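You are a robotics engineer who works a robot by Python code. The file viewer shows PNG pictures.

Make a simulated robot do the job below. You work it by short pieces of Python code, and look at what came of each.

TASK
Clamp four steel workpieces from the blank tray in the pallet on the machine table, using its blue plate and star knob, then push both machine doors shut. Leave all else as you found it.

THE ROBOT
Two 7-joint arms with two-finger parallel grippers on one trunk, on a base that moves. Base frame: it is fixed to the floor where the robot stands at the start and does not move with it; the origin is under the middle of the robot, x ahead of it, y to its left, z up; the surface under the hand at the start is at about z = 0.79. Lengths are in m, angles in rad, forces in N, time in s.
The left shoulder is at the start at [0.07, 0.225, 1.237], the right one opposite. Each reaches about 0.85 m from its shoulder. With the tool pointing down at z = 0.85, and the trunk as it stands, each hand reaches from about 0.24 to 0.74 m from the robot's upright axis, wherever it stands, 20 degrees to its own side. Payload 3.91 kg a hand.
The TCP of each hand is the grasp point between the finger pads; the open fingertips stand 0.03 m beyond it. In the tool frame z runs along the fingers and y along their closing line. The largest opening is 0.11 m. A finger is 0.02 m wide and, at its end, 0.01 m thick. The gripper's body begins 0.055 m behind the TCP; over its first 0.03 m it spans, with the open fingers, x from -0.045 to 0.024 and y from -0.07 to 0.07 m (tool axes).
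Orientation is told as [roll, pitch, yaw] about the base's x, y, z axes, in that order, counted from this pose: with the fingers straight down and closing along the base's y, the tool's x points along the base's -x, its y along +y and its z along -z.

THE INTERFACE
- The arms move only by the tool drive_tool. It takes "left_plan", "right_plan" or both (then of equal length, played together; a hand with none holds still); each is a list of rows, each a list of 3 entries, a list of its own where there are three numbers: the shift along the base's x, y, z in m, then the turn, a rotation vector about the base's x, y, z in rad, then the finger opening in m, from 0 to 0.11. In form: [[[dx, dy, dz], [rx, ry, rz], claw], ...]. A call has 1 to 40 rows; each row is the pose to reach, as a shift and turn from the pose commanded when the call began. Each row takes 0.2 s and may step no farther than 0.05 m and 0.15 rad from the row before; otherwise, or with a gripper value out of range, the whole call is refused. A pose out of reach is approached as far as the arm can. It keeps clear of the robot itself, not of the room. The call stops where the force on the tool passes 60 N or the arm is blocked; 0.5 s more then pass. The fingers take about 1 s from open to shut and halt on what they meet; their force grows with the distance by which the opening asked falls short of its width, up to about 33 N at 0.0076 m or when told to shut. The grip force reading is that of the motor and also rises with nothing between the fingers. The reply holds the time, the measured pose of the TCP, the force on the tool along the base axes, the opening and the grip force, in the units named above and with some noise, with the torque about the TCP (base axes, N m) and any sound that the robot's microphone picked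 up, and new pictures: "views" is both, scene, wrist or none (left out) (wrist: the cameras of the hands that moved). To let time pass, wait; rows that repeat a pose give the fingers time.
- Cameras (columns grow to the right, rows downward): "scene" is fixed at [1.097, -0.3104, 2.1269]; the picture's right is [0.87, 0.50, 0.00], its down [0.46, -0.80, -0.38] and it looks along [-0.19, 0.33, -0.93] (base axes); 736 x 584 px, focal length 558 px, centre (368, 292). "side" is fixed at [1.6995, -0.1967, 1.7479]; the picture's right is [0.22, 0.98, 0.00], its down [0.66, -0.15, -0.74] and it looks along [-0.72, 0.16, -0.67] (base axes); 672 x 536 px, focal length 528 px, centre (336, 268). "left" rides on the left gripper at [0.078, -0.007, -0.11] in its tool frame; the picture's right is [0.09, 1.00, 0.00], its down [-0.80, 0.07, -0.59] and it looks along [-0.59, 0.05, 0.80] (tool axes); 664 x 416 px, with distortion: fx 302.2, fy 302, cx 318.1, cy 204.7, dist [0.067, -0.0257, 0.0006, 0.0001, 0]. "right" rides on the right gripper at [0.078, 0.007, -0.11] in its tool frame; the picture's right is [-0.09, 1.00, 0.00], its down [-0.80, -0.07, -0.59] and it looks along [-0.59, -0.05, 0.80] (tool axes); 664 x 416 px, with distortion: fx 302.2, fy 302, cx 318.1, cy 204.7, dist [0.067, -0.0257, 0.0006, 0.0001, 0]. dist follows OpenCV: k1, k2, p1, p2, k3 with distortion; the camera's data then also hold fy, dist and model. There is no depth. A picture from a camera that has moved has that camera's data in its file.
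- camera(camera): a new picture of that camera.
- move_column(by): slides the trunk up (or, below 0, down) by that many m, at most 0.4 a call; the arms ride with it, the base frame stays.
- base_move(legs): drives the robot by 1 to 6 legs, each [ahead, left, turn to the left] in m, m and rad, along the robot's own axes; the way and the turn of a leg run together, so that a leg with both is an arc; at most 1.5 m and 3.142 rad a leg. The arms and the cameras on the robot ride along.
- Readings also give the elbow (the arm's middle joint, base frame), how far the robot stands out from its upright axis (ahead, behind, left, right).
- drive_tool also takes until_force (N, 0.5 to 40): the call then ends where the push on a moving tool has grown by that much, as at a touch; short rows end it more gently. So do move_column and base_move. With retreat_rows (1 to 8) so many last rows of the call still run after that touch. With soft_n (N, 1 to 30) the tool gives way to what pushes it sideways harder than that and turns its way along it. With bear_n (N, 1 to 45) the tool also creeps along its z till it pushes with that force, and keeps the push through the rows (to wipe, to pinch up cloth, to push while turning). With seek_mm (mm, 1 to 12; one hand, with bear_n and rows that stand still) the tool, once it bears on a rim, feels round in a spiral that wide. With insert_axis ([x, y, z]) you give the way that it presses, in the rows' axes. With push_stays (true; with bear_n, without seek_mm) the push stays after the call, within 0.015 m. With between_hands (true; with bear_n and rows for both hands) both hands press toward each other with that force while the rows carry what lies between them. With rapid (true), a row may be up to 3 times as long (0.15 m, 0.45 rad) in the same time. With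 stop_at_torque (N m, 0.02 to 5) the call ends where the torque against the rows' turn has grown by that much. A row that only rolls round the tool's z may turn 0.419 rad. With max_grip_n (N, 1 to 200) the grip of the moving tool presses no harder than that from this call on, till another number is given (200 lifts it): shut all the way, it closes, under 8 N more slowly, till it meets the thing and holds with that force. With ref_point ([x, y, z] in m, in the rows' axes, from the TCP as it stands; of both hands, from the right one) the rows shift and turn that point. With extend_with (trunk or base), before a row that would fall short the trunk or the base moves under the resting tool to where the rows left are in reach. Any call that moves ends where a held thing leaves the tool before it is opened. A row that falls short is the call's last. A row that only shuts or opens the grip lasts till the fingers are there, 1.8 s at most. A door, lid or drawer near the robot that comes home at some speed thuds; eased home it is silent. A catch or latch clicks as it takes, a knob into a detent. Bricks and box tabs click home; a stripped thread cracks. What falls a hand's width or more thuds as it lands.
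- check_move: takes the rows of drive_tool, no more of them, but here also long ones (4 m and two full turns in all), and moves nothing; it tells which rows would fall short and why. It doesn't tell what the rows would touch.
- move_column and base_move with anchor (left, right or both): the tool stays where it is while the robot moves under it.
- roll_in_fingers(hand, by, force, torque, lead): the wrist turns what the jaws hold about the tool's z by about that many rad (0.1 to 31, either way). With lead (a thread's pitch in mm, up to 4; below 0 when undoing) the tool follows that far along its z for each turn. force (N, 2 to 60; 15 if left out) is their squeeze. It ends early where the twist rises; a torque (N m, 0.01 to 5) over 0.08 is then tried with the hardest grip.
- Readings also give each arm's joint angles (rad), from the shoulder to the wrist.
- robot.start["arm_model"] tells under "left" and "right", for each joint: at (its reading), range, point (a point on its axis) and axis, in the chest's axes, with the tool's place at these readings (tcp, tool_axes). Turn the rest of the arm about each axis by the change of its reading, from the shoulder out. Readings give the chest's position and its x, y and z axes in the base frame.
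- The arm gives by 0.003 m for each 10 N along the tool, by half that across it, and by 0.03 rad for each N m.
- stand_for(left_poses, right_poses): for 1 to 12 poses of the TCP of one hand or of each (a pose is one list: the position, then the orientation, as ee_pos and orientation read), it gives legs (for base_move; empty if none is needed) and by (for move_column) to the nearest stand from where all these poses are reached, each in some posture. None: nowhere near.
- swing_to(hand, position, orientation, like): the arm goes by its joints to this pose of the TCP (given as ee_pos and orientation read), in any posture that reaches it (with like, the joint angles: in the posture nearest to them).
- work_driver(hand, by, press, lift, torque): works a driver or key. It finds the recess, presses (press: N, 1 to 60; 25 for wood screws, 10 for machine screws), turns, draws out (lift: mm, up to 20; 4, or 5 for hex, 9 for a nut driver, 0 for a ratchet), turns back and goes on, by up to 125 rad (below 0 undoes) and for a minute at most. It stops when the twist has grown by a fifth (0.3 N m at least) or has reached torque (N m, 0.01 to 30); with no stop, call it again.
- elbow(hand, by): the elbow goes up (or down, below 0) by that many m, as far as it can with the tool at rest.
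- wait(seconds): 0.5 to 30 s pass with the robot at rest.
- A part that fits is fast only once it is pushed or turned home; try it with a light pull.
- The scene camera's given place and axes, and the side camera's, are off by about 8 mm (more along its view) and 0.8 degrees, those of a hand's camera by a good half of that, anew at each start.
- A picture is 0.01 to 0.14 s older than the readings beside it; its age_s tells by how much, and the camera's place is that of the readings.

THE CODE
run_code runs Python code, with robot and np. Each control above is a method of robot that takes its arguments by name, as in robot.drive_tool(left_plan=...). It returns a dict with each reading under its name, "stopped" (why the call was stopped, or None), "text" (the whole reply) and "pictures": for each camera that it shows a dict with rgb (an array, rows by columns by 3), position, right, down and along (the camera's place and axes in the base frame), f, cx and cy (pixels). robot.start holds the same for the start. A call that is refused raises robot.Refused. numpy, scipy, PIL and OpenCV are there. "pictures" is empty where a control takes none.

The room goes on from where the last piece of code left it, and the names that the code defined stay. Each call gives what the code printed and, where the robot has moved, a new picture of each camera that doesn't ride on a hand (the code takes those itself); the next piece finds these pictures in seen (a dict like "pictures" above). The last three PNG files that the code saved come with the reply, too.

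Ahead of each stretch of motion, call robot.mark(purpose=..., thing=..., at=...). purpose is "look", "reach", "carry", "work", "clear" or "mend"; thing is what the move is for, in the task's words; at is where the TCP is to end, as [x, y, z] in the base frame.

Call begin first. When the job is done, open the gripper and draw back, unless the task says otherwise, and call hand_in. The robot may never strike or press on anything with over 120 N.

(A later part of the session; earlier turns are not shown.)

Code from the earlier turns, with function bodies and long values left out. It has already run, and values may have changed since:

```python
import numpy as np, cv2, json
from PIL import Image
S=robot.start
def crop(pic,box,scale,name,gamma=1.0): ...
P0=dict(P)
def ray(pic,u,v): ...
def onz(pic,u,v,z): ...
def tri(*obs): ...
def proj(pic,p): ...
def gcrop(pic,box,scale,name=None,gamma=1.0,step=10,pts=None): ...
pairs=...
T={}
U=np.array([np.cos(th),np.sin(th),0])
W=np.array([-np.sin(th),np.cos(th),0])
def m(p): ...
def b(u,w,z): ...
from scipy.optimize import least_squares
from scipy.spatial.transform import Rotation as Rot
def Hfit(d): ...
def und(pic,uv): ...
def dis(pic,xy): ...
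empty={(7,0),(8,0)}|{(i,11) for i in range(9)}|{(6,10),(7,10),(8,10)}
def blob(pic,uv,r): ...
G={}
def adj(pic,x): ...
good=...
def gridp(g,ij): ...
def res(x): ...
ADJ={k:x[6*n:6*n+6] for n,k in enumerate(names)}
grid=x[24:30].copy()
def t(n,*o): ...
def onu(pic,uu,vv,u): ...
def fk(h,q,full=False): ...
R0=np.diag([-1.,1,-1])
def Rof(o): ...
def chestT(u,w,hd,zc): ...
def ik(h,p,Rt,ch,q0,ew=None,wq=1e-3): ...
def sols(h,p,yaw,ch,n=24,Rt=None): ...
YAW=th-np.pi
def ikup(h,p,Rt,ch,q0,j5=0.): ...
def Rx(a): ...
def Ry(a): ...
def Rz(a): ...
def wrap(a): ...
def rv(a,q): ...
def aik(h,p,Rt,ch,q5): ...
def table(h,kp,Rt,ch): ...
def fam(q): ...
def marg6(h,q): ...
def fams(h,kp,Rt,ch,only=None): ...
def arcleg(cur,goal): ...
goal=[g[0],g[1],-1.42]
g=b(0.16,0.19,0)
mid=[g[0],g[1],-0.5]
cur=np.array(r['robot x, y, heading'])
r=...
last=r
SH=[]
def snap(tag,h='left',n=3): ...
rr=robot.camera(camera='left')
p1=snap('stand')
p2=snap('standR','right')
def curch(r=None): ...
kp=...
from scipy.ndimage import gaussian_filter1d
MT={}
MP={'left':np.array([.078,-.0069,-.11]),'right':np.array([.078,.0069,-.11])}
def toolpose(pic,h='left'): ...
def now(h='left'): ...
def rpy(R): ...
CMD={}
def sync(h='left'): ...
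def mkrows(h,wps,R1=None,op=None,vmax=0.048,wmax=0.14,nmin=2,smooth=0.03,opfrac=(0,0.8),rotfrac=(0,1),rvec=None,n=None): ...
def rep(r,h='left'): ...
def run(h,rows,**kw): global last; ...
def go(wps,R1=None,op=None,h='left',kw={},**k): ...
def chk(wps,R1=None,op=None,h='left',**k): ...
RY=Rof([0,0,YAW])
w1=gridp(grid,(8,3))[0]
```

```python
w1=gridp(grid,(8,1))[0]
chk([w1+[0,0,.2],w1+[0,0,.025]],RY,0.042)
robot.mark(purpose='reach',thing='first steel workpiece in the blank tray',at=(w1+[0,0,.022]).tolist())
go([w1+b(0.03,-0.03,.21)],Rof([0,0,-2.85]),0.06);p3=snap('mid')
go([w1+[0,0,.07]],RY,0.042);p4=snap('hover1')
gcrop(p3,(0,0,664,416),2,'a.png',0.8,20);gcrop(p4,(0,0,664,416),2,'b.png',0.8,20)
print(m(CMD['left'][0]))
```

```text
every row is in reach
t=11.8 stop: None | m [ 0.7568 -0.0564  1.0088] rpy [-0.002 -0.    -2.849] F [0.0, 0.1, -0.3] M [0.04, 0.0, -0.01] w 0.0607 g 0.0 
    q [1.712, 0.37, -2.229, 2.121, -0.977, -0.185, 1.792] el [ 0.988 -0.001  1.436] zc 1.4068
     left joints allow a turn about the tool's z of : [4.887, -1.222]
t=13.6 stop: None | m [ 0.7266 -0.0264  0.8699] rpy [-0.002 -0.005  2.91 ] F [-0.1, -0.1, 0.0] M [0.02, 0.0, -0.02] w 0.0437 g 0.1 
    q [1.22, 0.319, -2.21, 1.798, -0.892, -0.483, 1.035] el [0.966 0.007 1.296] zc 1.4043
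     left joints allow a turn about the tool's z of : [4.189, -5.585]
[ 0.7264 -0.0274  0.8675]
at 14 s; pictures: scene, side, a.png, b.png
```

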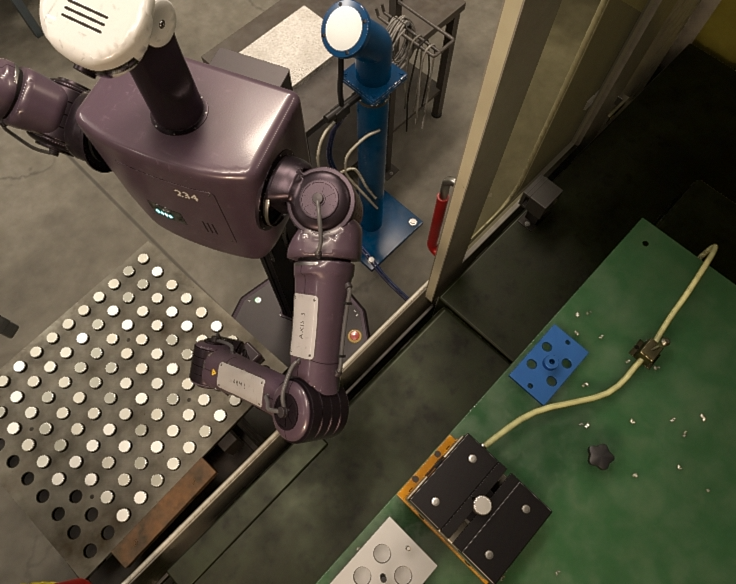

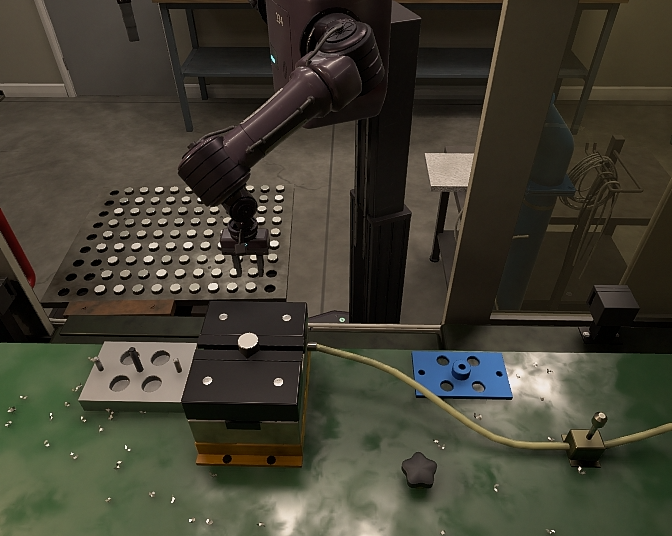

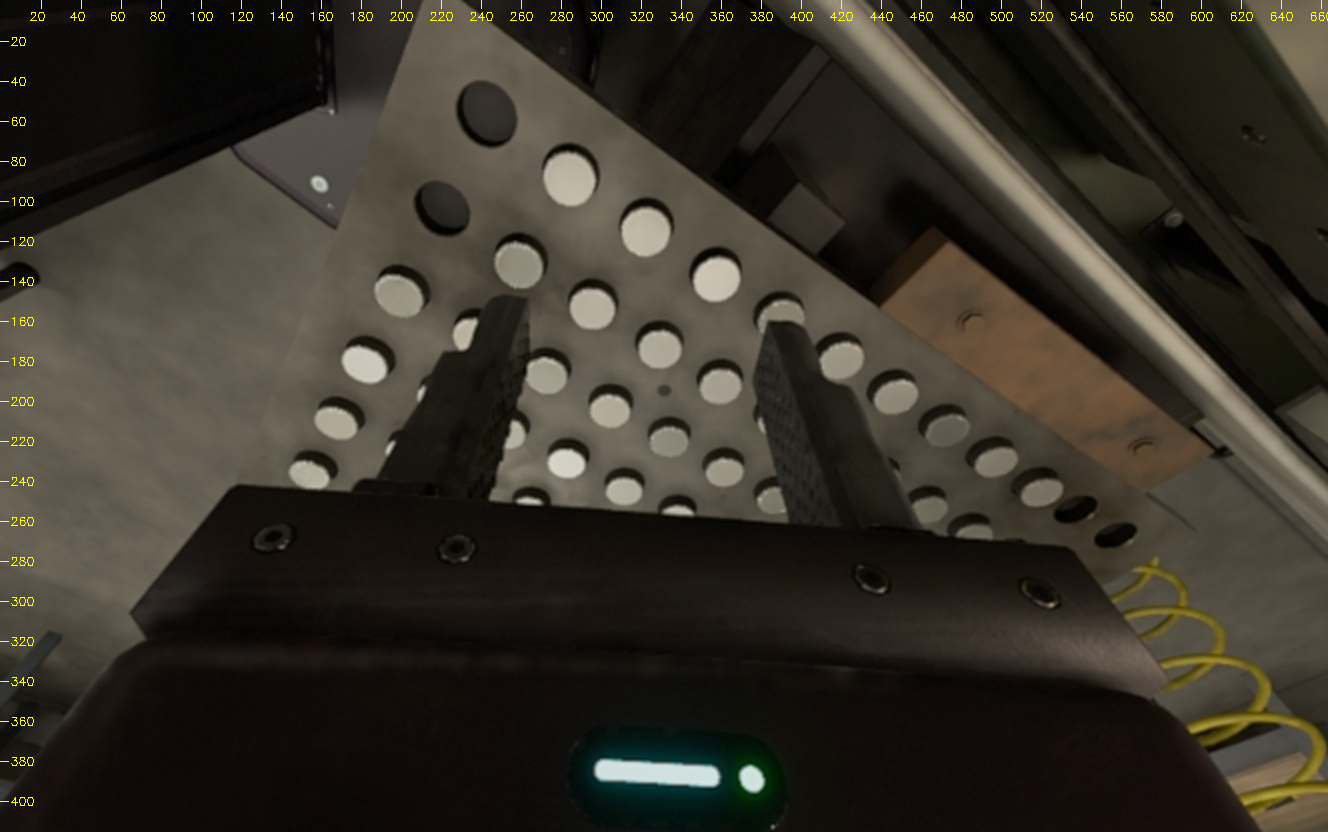

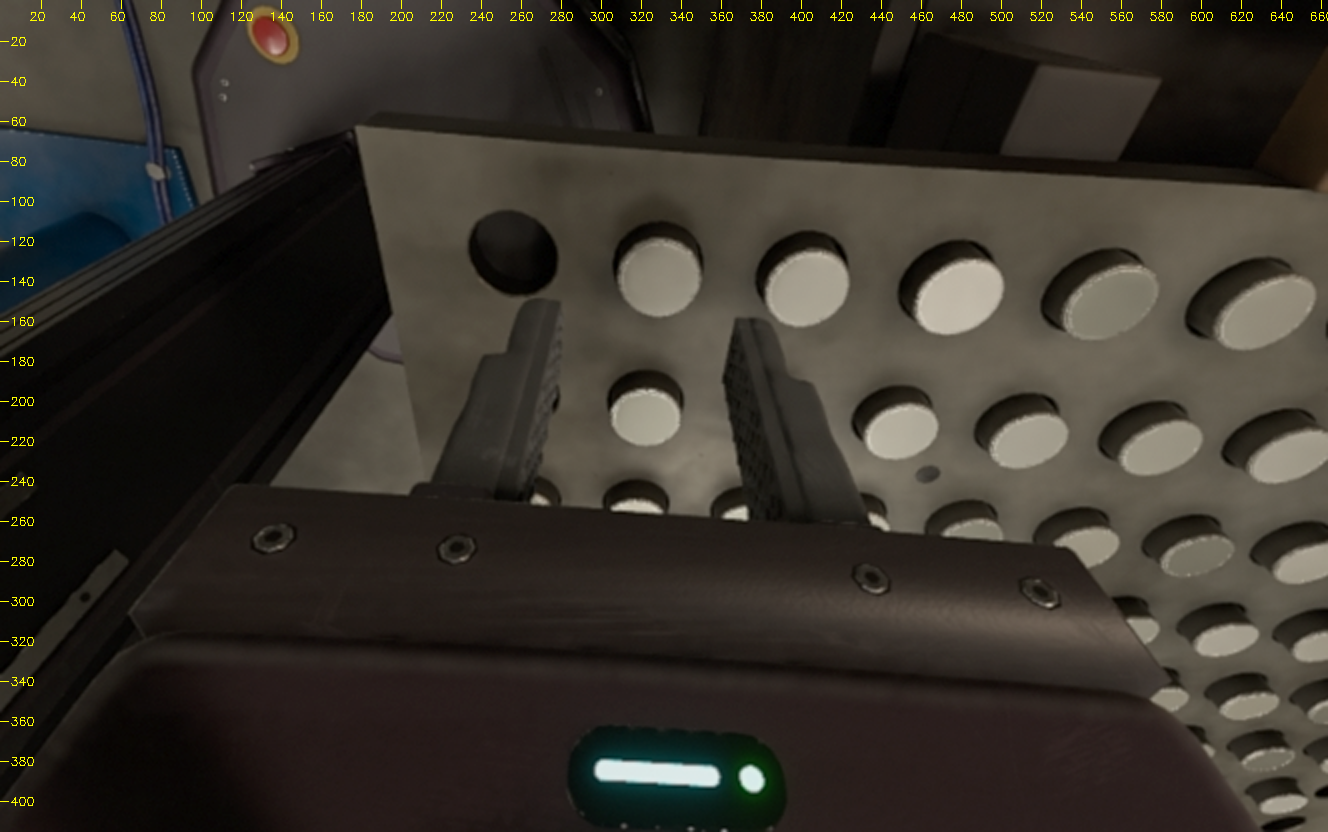

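```python
p4b=snap('hover1b');print(p4['allpos'],p4b['allpos'],p3['allpos'],m(now()[0]))
CAL={'left':np.zeros(6),'right':np.zeros(6)}
def hc(pic,c=None,h=None):
    h=h or pic.get('h','left');c=CAL[h] if c is None else c
    p,R=toolpose(pic,h);q=dict(pic)
    q['position']=p+R@(MP[h]+c[:3]);M=R@Rot.from_rotvec(c[3:]).as_matrix()@MT[h]
    q['right'],q['down'],q['along']=M.T;q['tp']=p;q['tR']=R;return q
for h in CAL: CAL[h]=np.r_[R0@ADJ[h][:3],R0@ADJ[h][3:]]
def rect(pic,c,half,res,ex=U,ey=W):
    n=int(round(half/res));a=np.arange(-n,n+1)*res;A,B=np.meshgrid(a,a)
    pts=np.array(c)+A.reshape(-1,1)*ex+B.reshape(-1,1)*ey;uv=proj(pic,pts).astype(np.float32)
    return cv2.remap(pic['rgb'],uv[:,0].reshape(A.shape),uv[:,1].reshape(A.shape),cv2.INTER_CUBIC),a
from scipy.ndimage import map_coordinates
def circfit(pic,c,r0,rng_=0.004,sign=-1,angs=None,it=3,fixr=False,chan=None):
    g=pic['rgb'].astype(float).mean(2) if chan is None else pic['rgb'].astype(float)@chan;c=np.array(c,float)
    an=np.linspace(0,2*np.pi,48,endpoint=False) if angs is None else angs
    for k in range(it):
        rr=r0+np.linspace(-rng_,rng_,41);D=np.c_[np.cos(an),np.sin(an),0*an]
        pts=c+D[:,None,:]*rr[None,:,None];uv=proj(pic,pts.reshape(-1,3))
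        if uv.min()<0 or uv[:,0].max()>g.shape[1]-1 or uv[:,1].max()>g.shape[0]-1: return None
        v=map_coordinates(g,[uv[:,1],uv[:,0]],order=1).reshape(len(an),-1)
        dv=gaussian_filter1d(v,2.5,axis=1,order=1,mode='nearest');dv=abs(dv) if sign==0 else dv*sign
        e=c+D*rr[dv.argmax(1)][:,None]
        s=least_squares(lambda x:np.r_[np.linalg.norm(e[:,:2]-x[:2],axis=1)-x[2],(x[2]-r0)*(100 if fixr else 0)],[c[0],c[1],r0],loss='soft_l1',f_scale=2e-4)
        c[:2]=s.x[:2];r0=s.x[2];rng_=max(rng_*.7,0.0012)
    return c,r0,np.percentile(abs(s.fun),85),e
P0['left']['h']='left';P0['right']['h']='right'
views=[('scene',P0['scene']),('side',P0['side']),('right',P0['right']),('left',P0['left']),('left',p1),('right',p2),('left',p3),('left',p4b)]
def cam(k,pic): return adj(pic,ADJ[k]) if k in('scene','side') else hc(pic,h=k)
def detect(k,pic,rg=0.006):
    q=cam(k,pic);o={}
    for i in range(9):
        for j in range(12):
            if (i,j) in empty: continue
            c=gridp(grid,(i,j))[0]
            if (c-q['position'])@q['along']/np.linalg.norm(c-q['position'])<0.6: continue
            if k in('left','right') and proj(q,c)[1]>240: continue
            f=circfit(q,c,0.0135,rg)
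            if f and f[2]<0.0006 and abs(f[1]-0.0135)<0.001: o[(i,j)]=(proj(q,f[0]),f[1],f[0]-c)
    return o
def resid(x):
    r=[];A={'scene':x[0:6],'side':x[6:12]};Cc={'right':x[12:18],'left':x[18:24]}
    for n in range(4): s=1 if n<2 else .6;r+=[x[6*n:6*n+3]/(.008*s),x[6*n+3:6*n+6]/(.01*s)]
    for (k,pic),o in zip(views,OB):
        if not o: continue
        q=adj(pic,A[k]) if k in A else hc(pic,Cc[k],k);ij=list(o)
        r.append(((proj(q,gridp(x[24:30],ij))-np.array([o[a][0] for a in ij]))/.3).ravel())
    pts=x[30:].reshape(-1,3)
    for n,k in enumerate(A): r.append(((proj(adj(P0[k],A[k]),pts)-np.array([pairs[a][n] for a in good]))/.4).ravel())
    return np.concatenate(r)
for it in range(3):
    OB=[detect(k,p,0.007 if it==0 else 0.004) for k,p in views];print([len(o) for o in OB])
    x0=np.r_[ADJ['scene'],ADJ['side'],CAL['right'],CAL['left'],grid,np.array([T[k] for k in good]).ravel()]
    so=least_squares(resid,x0,loss='soft_l1');x=so.x
    ADJ['scene'],ADJ['side'],CAL['right'],CAL['left'],grid=[x[6*n:6*n+6].copy() for n in range(5)]
    print(x[:30].reshape(5,6),np.sqrt(np.mean(so.fun**2)))
print('sd',np.sqrt(np.diag(np.linalg.inv(so.jac.T@so.jac)))[:30].reshape(5,6))
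for o in OB:
    if o: print(np.mean([v[1] for v in o.values()]),np.mean([v[2] for v in o.values()],0),np.std([v[2] for v in o.values()],0))
for k,pt in zip(good,x[30:].reshape(-1,3)): T[k]=pt;print(k,m(pt))
q=hc(p4b);w=0.0437
tips=[q['tp']+q['tR']@[sx*.01,sy*w/2,z] for sx in(1,-1) for sy in(1,-1) for z in (.03,0)]
gcrop(q,(220,90,440,240),6,'a.png',0.6,10,np.vstack([proj(q,tips),proj(q,gridp(grid,[(8,1),(8,2),(7,1)]))]))
```

```text
[[ 0.7776 -0.2092  0.9795]
 [ 0.7776 -0.2092  0.9795]
 [ 0.7776 -0.2092  0.9795]] [[ 0.7776 -0.2092  0.9795]
 [ 0.7776 -0.2092  0.9795]
 [ 0.7776 -0.2092  0.9795]] [[ 0.7947 -0.2051  1.1188]
 [ 0.7947 -0.2051  1.1188]
 [ 0.7947 -0.2051  1.1188]] [ 0.7266 -0.0264  0.8699]
[25, 0, 36, 7, 10, 28, 16, 5]
[[-0.0052 -0.0045  0.0005 -0.0047 -0.0024 -0.0062]
 [-0.0001 -0.0027 -0.001  -0.0027  0.0009 -0.0056]
 [-0.0081 -0.0038  0.0041 -0.0049  0.0069  0.0011]
 [ 0.0021 -0.0039 -0.0083  0.0068  0.0027 -0.0067]
 [ 0.2667 -0.0607  0.8055 -0.2052  0.0564  0.0483]] 0.8186326643863243
[8, 0, 32, 5, 5, 26, 15, 8]
[[-0.0022 -0.0042  0.0001 -0.0048 -0.0004 -0.0061]
 [-0.0002 -0.0027 -0.001  -0.0029  0.0012 -0.0059]
 [-0.0081 -0.0031  0.0042 -0.0039  0.0068  0.0015]
 [ 0.0019 -0.0044 -0.0076  0.0059  0.0026 -0.007 ]
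 [ 0.2666 -0.0604  0.8053 -0.2054  0.0564  0.0484]] 0.861554128741198
[7, 0, 32, 5, 4, 27, 15, 7]
[[-0.002  -0.0041  0.     -0.0051 -0.0003 -0.0067]
 [-0.0001 -0.0031 -0.0011 -0.0033  0.0012 -0.0064]
 [-0.0082 -0.0028  0.0043 -0.0036  0.007   0.0019]
 [ 0.0022 -0.0045 -0.0076  0.0053  0.0021 -0.0066]
 [ 0.2668 -0.0602  0.8052 -0.2058  0.0564  0.0484]] 0.8556428677291253
sd [[0.0053 0.0049 0.0049 0.0033 0.0042 0.0019]
 [0.0072 0.0047 0.0057 0.0045 0.0093 0.0045]
 [0.0015 0.0013 0.005  0.002  0.0024 0.0015]
 [0.0006 0.0008 0.0051 0.0012 0.0014 0.0015]
 [0.0005 0.0004 0.0051 0.0012 0.0001 0.0001]]
0.013307037050243204 [ 0.0001 -0.      0.    ] [0.0002 0.0004 0.    ]
0.01336683927096018 [-0.  0.  0.] [0.0003 0.0004 0.    ]
0.013204223108739189 [ 0.0006 -0.0006  0.    ] [0.0004 0.0003 0.    ]
0.013140242795068592 [ 0.0006 -0.0001  0.    ] [0.0003 0.0003 0.    ]
0.013255332760658737 [-0.     -0.0001  0.    ] [0.0003 0.0004 0.    ]
0.013159335571137085 [0.0005 0.0004 0.    ] [0.0007 0.0005 0.    ]
0.01319527675498471 [-0.0002 -0.0001  0.    ] [0.0004 0.0003 0.    ]
pk_nl [ 1.1911 -0.0722  1.0986]
pk_nr [ 1.1905 -0.12    1.0984]
pk_fl [ 1.2387 -0.0729  1.098 ]
stud_top [ 1.2148 -0.0962  1.148 ]
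pinL_top [ 1.2159 -0.0366  1.1258]
pl_nl [1.1602 0.4634 1.0797]
pl_nr [1.1584 0.3197 1.0789]
pl_fl [1.243  0.4614 1.0796]
pl_hL [1.2006 0.4505 1.0787]
pl_hR [1.2003 0.331  1.0801]
boss [1.2007 0.3907 1.0959]
knob [1.3669 0.3083 1.1005]
vise_wp [1.252  0.0846 1.2115]
vise_b1 [1.1982 0.1306 1.1996]
vise_b2 [1.1973 0.0412 1.1996]
vise_b3 [1.3062 0.1292 1.1996]
vise_b4 [1.3052 0.0399 1.1991]
at 14 s; pictures: a.png
```

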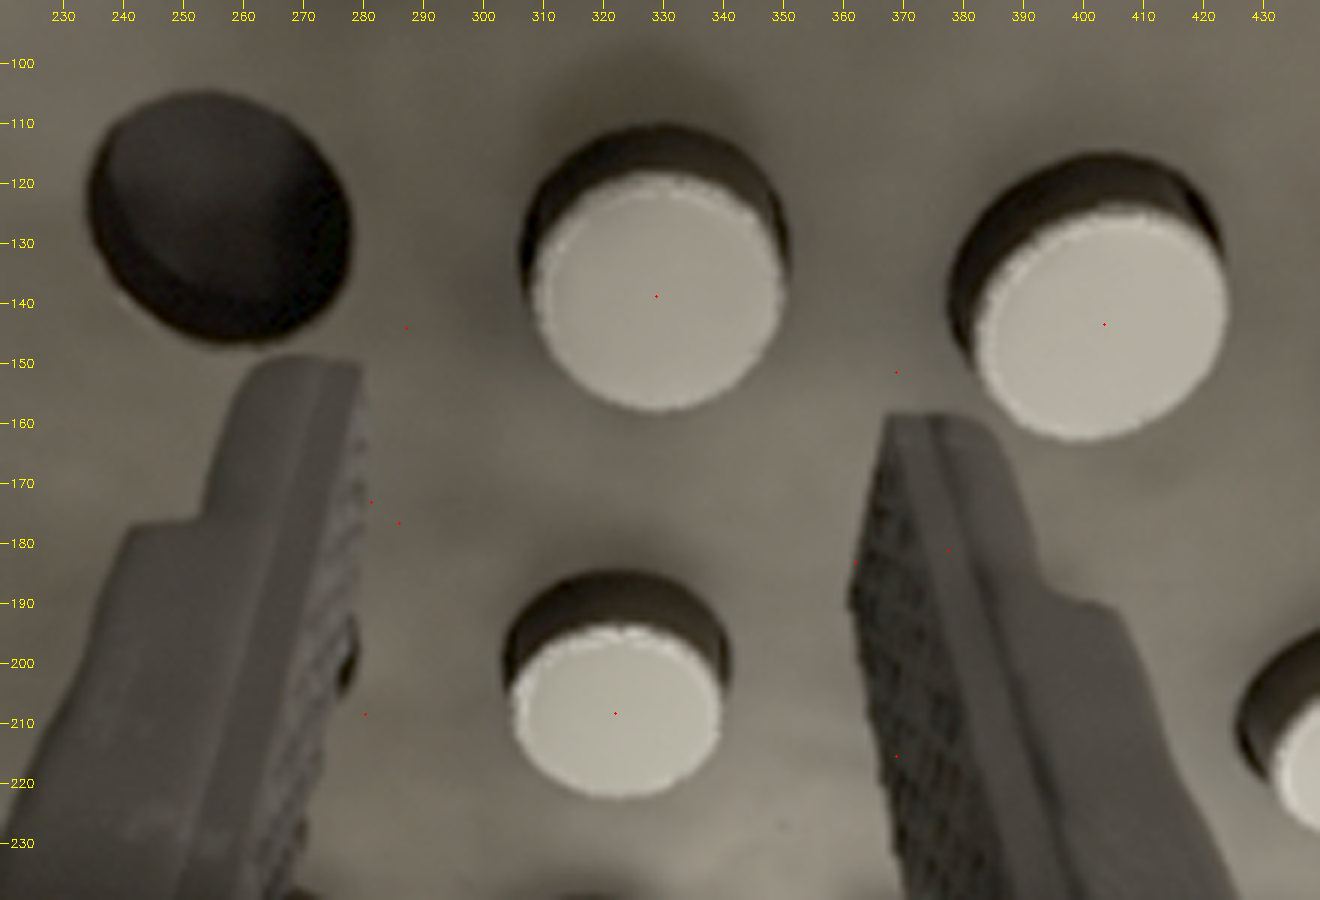

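```python
ims=[]
for pic,boxes in ((P0['left'],[(180,130,240,200),(405,150,465,220)]),(p1,[(180,130,240,200),(405,150,465,220)]),(p3,[(225,135,285,205),(365,150,425,220)]),(p4b,[(240,135,300,205),(350,150,410,220)])):
    ims.append(np.vstack([gcrop(pic,bx,7,None,0.5,10) for bx in boxes]))
Image.fromarray(np.hstack(ims)).save('a.png')
Image.fromarray(np.hstack([gcrop(p2,bx,7,None,0.6,10) for bx in[(165,145,225,215),(425,125,485,195)]])).save('b.png')
```

```text
at 14 s; pictures: a.png, b.png
```

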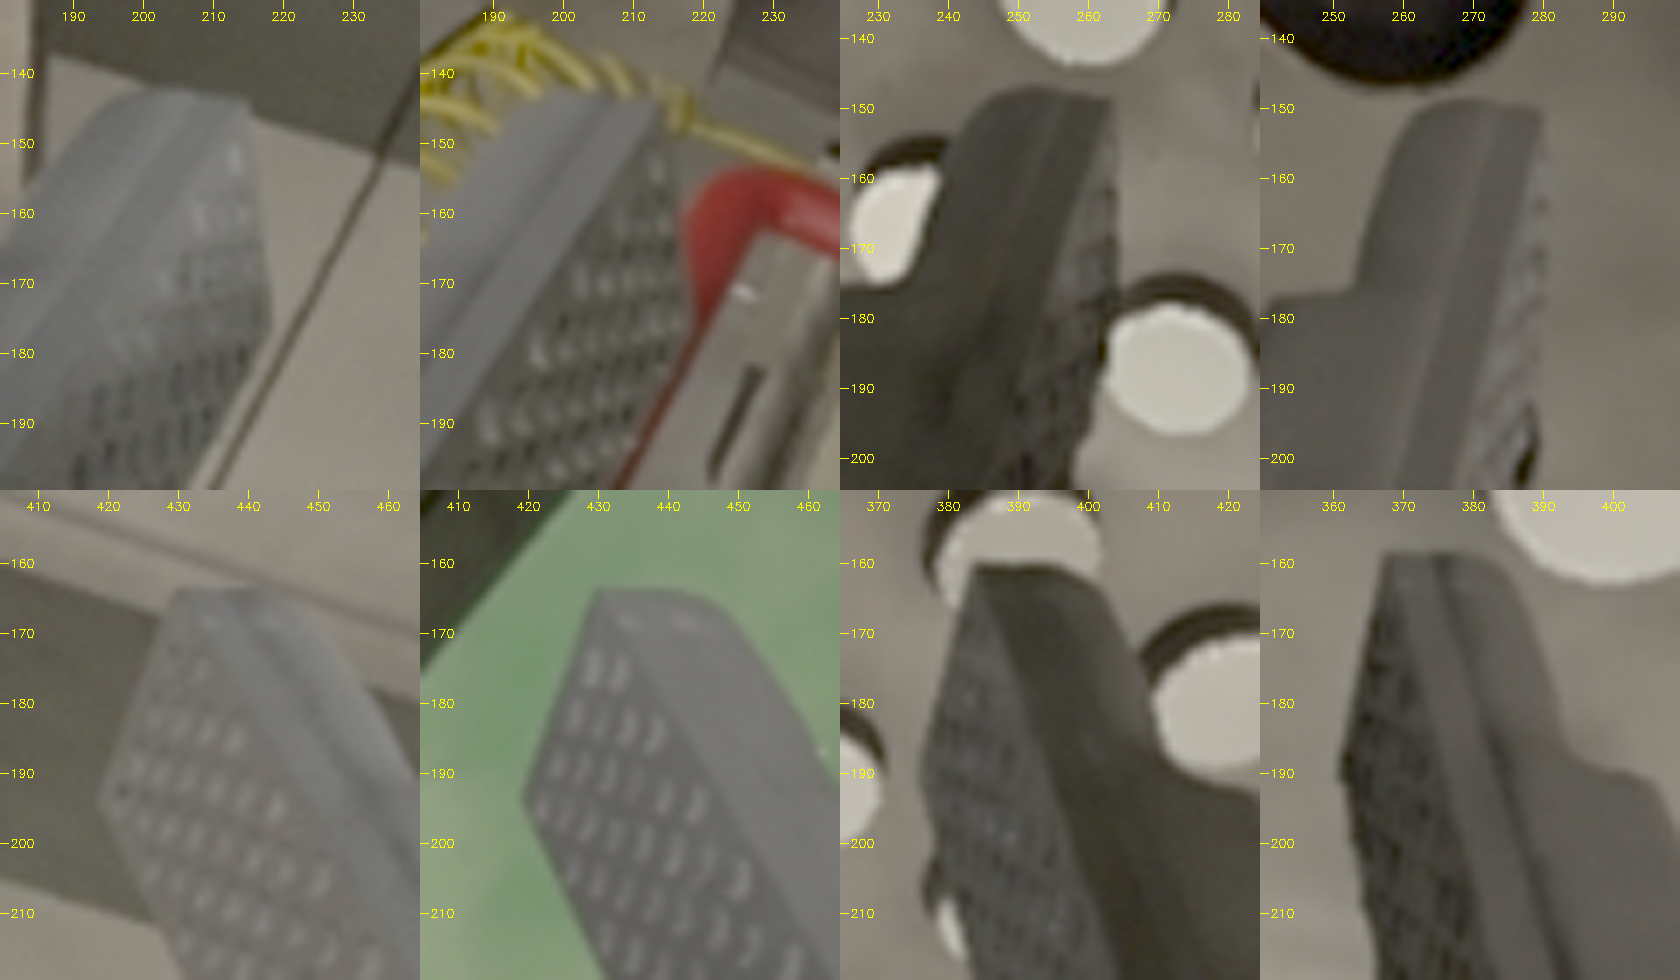

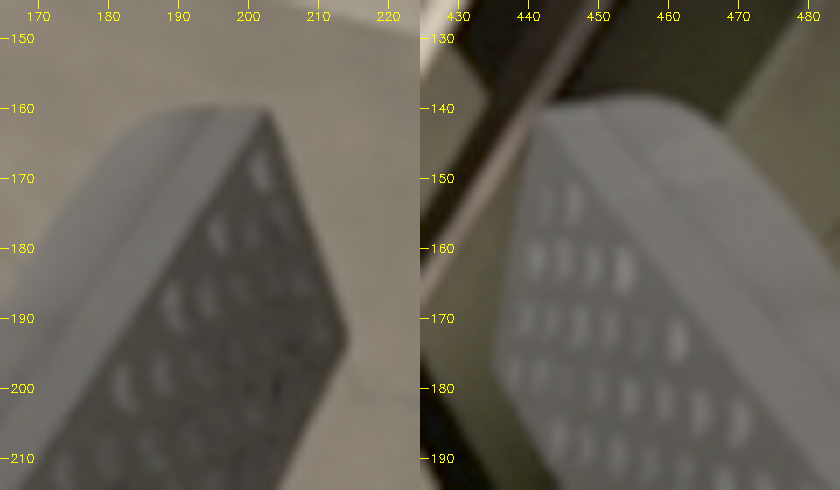

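```python
FT={'left':[(.1102,1,-1,214.5,144),(.1102,-1,-1,218.3,176),(.1102,1,1,429.4,163.7),(.1102,-1,1,418.6,194),(.0607,1,-1,263.3,148.6),(.0607,1,1,383.2,160),(.0607,-1,1,375.7,190.5),(.0437,1,-1,279.7,150.2),(.0437,1,1,367.2,158.5),(.0437,-1,1,360.7,189.2)],
'right':[(.1102,1,-1,202.8,159.7),(.1102,-1,-1,214.6,193),(.1102,1,1,440.8,139.3),(.1102,-1,1,434.7,176)]}
def fres(h,c,dw=0):
    q=hc(P0[h],c,h);a=np.array(FT[h]);pt=np.c_[a[:,1]*.01,a[:,2]*(a[:,0]+dw)/2,0*a[:,0]+.03]
    return (proj(q,q['tp']+pt@q['tR'].T)-a[:,3:]).ravel()
for h in FT:
    s=least_squares(lambda c:np.r_[fres(h,c[:6],c[6]),(c[3:6]-CAL[h][3:])/0.004,c[6]/0.001],np.r_[CAL[h],0]);print(h,s.x,np.round(s.fun,1))
def resid2(x): return np.r_[resid(x[:-1]),fres('right',x[12:18],x[-1])/.4,fres('left',x[18:24],x[-1])/.4,x[-1]/.001]
x0=np.r_[ADJ['scene'],ADJ['side'],CAL['right'],CAL['left'],grid,np.array([T[k] for k in good]).ravel(),0]
OB[0]={k:(v,) for k,v in G['scene'].items()};OB[1]={k:(v,) for k,v in G['side'].items()}
so=least_squares(resid2,x0,loss='soft_l1');x=so.x
ADJ['scene'],ADJ['side'],CAL['right'],CAL['left'],grid=[x[6*n:6*n+6].copy() for n in range(5)]
print(x[:30].reshape(5,6),x[-1],np.sqrt(np.mean(so.fun**2)))
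print(np.round(fres('left',CAL['left'],x[-1]),1))
for k,pt in zip(good,x[30:-1].reshape(-1,3)): T[k]=pt;print(k,m(pt))
for (k,pic),o in zip(views,OB):
    q=cam(k,pic);d=np.array([onz(q,*v[0],grid[2])-gridp(grid,a)[0] for a,v in o.items()]);print(k,d.mean(0),d.std(0))
q=hc(p4b)
for j in (1,2,3,4):
    f=circfit(q,gridp(grid,(8,j))[0],0.0135);print(j,m(f[0]),f[1:3],m(gridp(grid,(8,j))[0]))
for dz in (0.008,0.01,0.012,0.014):
    c=gridp(grid,(8,0))[0]-[0,0,dz];f=circfit(q,c,0.015,sign=1);print(dz,m(f[0]-c),f[1:3])
```

```text
left [ 0.0036 -0.0022 -0.0028  0.0065  0.0014 -0.0083  0.0018] [-0.1 -0.2  0.1  1.5  0.3 -0.5 -0.1  0.4  0.3 -0.1 -0.  -0.7 -0.6  0.3  0.5 -0.2 -0.1 -0.6 -0.5  0.4  0.3 -0.2 -0.4  1.8]
right [-0.0057 -0.0022  0.0103 -0.0037  0.0066  0.002   0.0005] [-0.2 -0.8  0.5  0.8 -0.1 -0.6 -0.2  0.7 -0.  -0.1  0.   0.5]
[[-0.009  -0.0062  0.0039 -0.0058 -0.0071 -0.0098]
 [ 0.0029 -0.0046  0.0036 -0.0066 -0.002  -0.0091]
 [-0.004  -0.0014  0.0093 -0.0009 -0.0002  0.0057]
 [ 0.0042 -0.0014 -0.0022  0.0093 -0.0034 -0.003 ]
 [ 0.2667 -0.0596  0.8001 -0.2097  0.0566  0.0485]] 0.001850980074368984 0.7866087357582533
[-0.4  0.1  0.1  1.7  0.8 -0.8  0.4  0.1  0.1  0.   0.1 -0.9 -0.2  0.1  0.3 -0.1  0.  -0.8 -0.2  0.2]
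pk_nl [ 1.1921 -0.0753  1.0967]
pk_nr [ 1.1914 -0.1234  1.0967]
pk_fl [ 1.24   -0.0762  1.0962]
stud_top [ 1.2156 -0.0996  1.1464]
pinL_top [ 1.2169 -0.0395  1.124 ]
pl_nl [1.1628 0.4644 1.0765]
pl_nr [1.1605 0.3196 1.0759]
pl_fl [1.2463 0.4622 1.0768]
pl_hL [1.2034 0.4513 1.0757]
pl_hR [1.2028 0.3309 1.0773]
boss [1.2032 0.3911 1.0931]
knob [1.3704 0.3076 1.0985]
vise_wp [1.2532 0.0825 1.2099]
vise_b1 [1.1992 0.129  1.1976]
vise_b2 [1.198  0.0389 1.1979]
vise_b3 [1.3079 0.1273 1.198 ]
vise_b4 [1.3066 0.0373 1.1977]
scene [-0.0001  0.      0.    ] [0.0003 0.0003 0.    ]
side [-0.  0. -0.] [0.0007 0.0004 0.    ]
right [-0.0001  0.      0.    ] [0.0003 0.0003 0.    ]
left [ 0.0006 -0.0003 -0.    ] [0.0003 0.0002 0.    ]
left [0.0011 0.0002 0.    ] [0.0003 0.0003 0.    ]
right [-0.     -0.0001  0.    ] [0.0002 0.0004 0.    ]
left [0.0003 0.0007 0.    ] [0.0004 0.0005 0.    ]
left [-0.0003 -0.0006  0.    ] [0.0005 0.0004 0.    ]
1 [ 0.727  -0.0309  0.8001] (np.float64(0.013299550613258599), np.float64(0.0002694906738117529)) [ 0.7272 -0.03    0.8001]
2 [ 0.728  -0.0788  0.8001] (np.float64(0.013149973660718633), np.float64(0.0003074798335184845)) [ 0.7286 -0.0785  0.8001]
3 [ 0.7296 -0.1277  0.8001] (np.float64(0.013108787831762276), np.float64(0.0003034637631859481)) [ 0.73   -0.1269  0.8001]
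4 [ 0.7321 -0.1752  0.8001] (np.float64(0.013230087790941978), np.float64(0.00037188871382376986)) [ 0.7315 -0.1754  0.8001]
0.008 [ 0.0009 -0.0016  0.    ] (np.float64(0.014556683388233304), np.float64(0.00021762487497630316))
0.01 [ 0.     -0.0012  0.    ] (np.float64(0.01470820854548467), np.float64(0.0002213716964099551))
0.012 [-0.0008 -0.0008  0.    ] (np.float64(0.014863970311010279), np.float64(0.00021868478872351765))
0.014 [-0.0017 -0.0005  0.    ] (np.float64(0.015014711663134695), np.float64(0.00022211396250530825))
at 14 s; pictures: none, as the robot has not moved
```

```python
def off(h='left'): return CMD[h][0]-now(h)[0]
def grip(op,h='left',n=1,**kw): return run(h,[[[0,0,0],[0,0,0],op]]*n,**kw)
f=circfit(hc(p4b),gridp(grid,(8,1))[0],0.0135);tg=f[0]+[0,0,0.0225]
go([tg+off()],None,0.038,vmax=0.016,opfrac=(0,0.4))
p5=snap('down1');q=hc(p5);f=circfit(q,f[0],0.0135,0.003);print('piece rel tool',q['tR'].T@(f[0]-q['tp']),f[1:3],'off',off())
gcrop(q,(200,90,460,270),5,'a.png',0.6,10)
```

```text
t=14.9 stop: None | m [ 0.7259 -0.0311  0.8225] rpy [-0.003 -0.002  2.902] F [-0.1, 0.2, -0.5] M [0.0, -0.02, -0.02] w 0.0379 g 0.1 
    q [1.091, 0.3, -2.192, 1.623, -0.817, -0.492, 0.885] el [0.953 0.02  1.26 ] zc 1.4065
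     left joints allow a turn about the tool's z of : [4.189, -5.236]
piece rel tool [ 0.0009 -0.0001  0.0223] (np.float64(0.013124448940192704), np.float64(0.000316984398577803)) off [ 0.0007 -0.001  -0.0022]
at 15 s; pictures: scene, side, a.png
```

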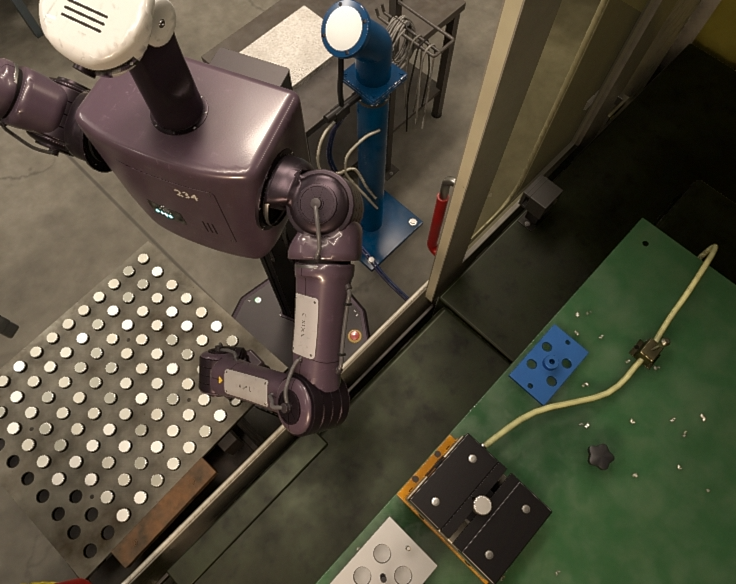

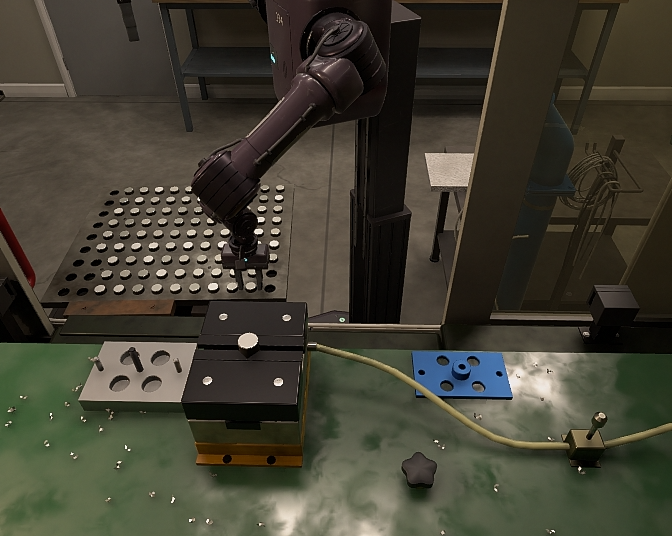

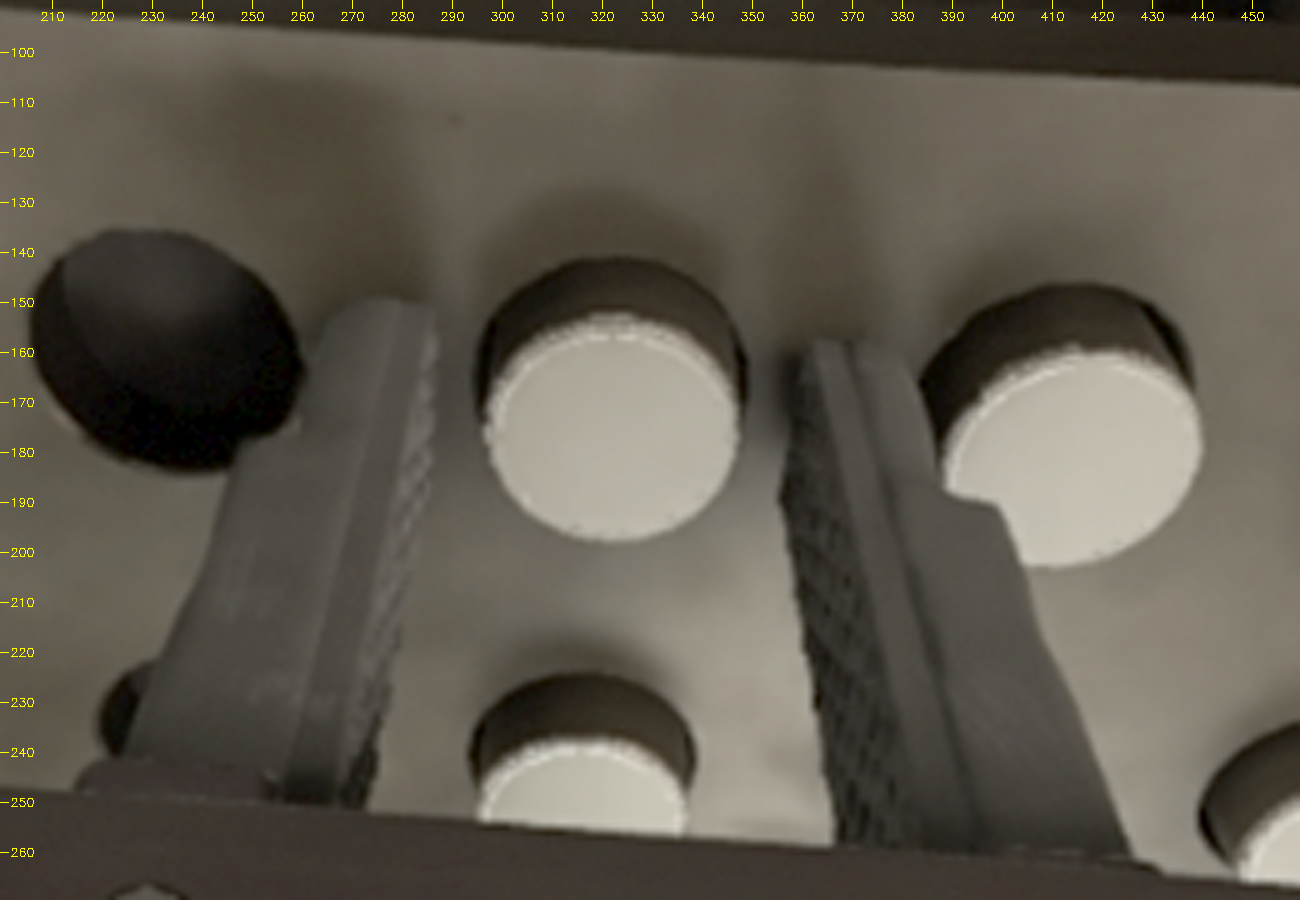

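```python
CMD['left'][0]=CMD['left'][0]-np.array([0.0003,-0.001,-0.0022])
grip(0.0)
p6=snap('grip1')
robot.mark(purpose='carry',thing='first steel workpiece to the pallet',at=b(1.24,-0.122,1.135).tolist())
go([CMD['left'][0]+[0,0,.06]],vmax=0.02)
p7=snap('lift1');q=hc(p7)
a=gcrop(p6,(250,100,400,230),5,None,0.6,10);c=gcrop(p7,(250,100,400,230),5,None,0.6,10)
Image.fromarray(np.hstack([a,c])).save('a.png')
s=robot.camera(camera='side')['pictures']['side'];gcrop(s,(210,230,290,300),10,'b.png',0.6)
```

```text
t=15.6 stop: None | m [ 0.7264 -0.0313  0.8229] rpy [-0.003 -0.002  2.902] F [1.0, -0.2, 1.2] M [-0.03, 0.02, -0.01] w 0.0258 g 32.9 
    q [1.093, 0.3, -2.192, 1.623, -0.817, -0.492, 0.885] el [0.956 0.02  1.261] zc 1.4065
     left_mean force : [0.12, -0.17, 0.47]
     right_mean force : [0.11, -0.02, 0.05]
     left joints allow a turn about the tool's z of : [4.189, -5.236]
t=17.0 stop: None | m [ 0.7267 -0.0285  0.8833] rpy [-0.005 -0.002  2.899] F [-0.1, -0.5, -1.0] M [0.03, 0.02, -0.02] w 0.0258 g 32.7 
    q [1.187, 0.367, -2.117, 1.817, -0.974, -0.504, 1.004] el [0.974 0.02  1.291] zc 1.4065
     left joints allow a turn about the tool's z of : [4.189, -5.76]
at 17 s; pictures: scene, side, a.png, b.png
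```

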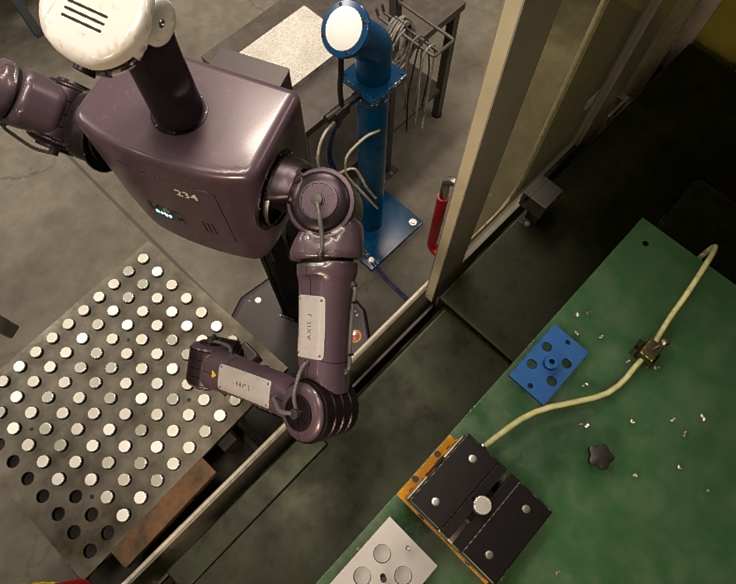

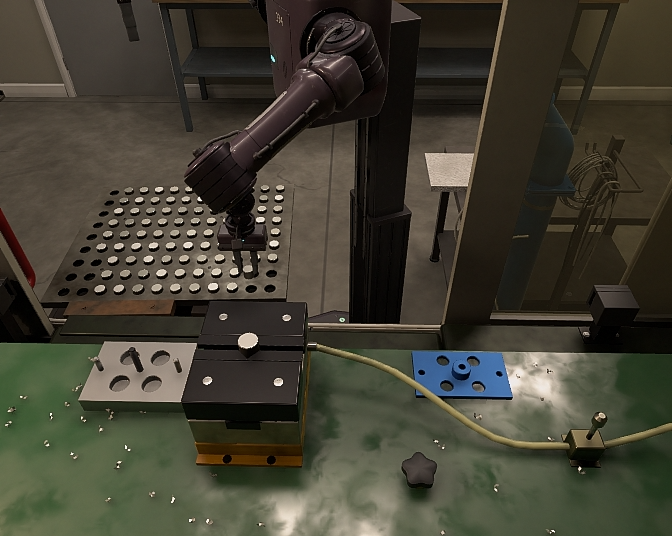

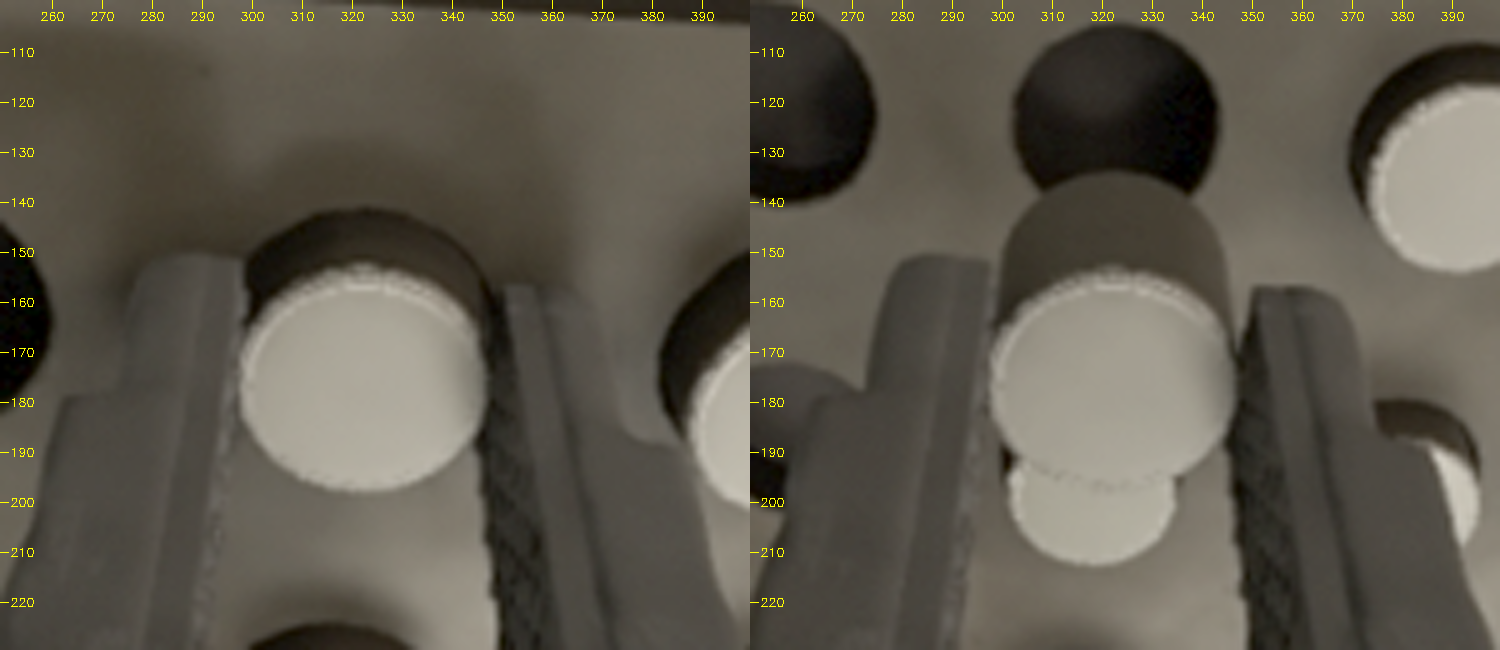

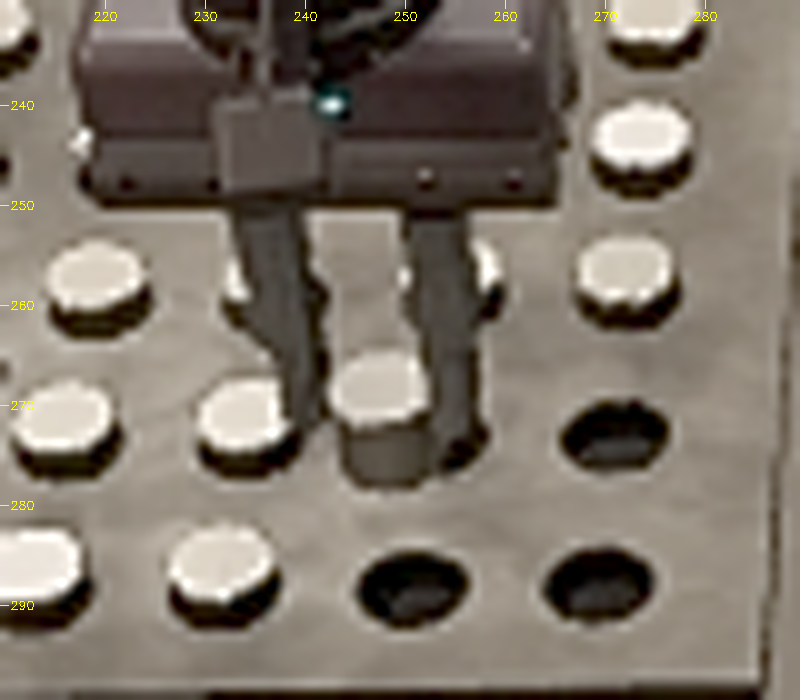

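```python
def held(pic,zt=0.0225):
    q=hc(pic);f=circfit(q,q['tp']+q['tR']@[0.001,0,zt],0.0132,0.002);return q['tR'].T@(f[0]-q['tp']),f[1],f[2]
print(held(p6),held(p7))
q=hc(p7)
for L in (.018,.02,.022,.025): print(L,proj(q,q['tp']+q['tR']@(held(p6)[0]+[.0135,0,L])))
sync()
wp=[b(0.76,-0.07,1.02),b(0.95,-0.115,1.19),b(1.239,-0.124,1.195)]
chk(wp,RY,smooth=0.05)
go(wp,RY,smooth=0.05)
p8=snap('palhover1');gcrop(p8,(100,20,560,300),3,'a.png',0.8,20);print(off())
```

```text
(array([ 0.0006, -0.    ,  0.0225]), np.float64(0.013060793468975453), np.float64(0.0004245303784453917)) (array([0.001 , 0.    , 0.0225]), np.float64(0.012772957859625584), np.float64(0.0006416793089734914))
0.018 [324.5303 138.0958]
0.02 [324.5039 136.5473]
0.022 [324.4779 135.0281]
0.025 [324.44   132.8022]
every row is in reach
t=21.3 stop: None | m [ 1.2401 -0.1256  1.1919] rpy [0.003 0.001 2.91 ] F [0.0, 0.5, -0.5] M [-0.02, 0.01, -0.01] w 0.0258 g 32.9 
    q [2.023, 0.794, -2.407, 0.915, -1.356, 0.548, -0.337] el [1.057 0.114 1.491] zc 1.4064
     left joints allow a turn about the tool's z of : [2.618, -3.316]
[-0.0007  0.0018  0.0031]
at 21 s; pictures: scene, side, a.png
```

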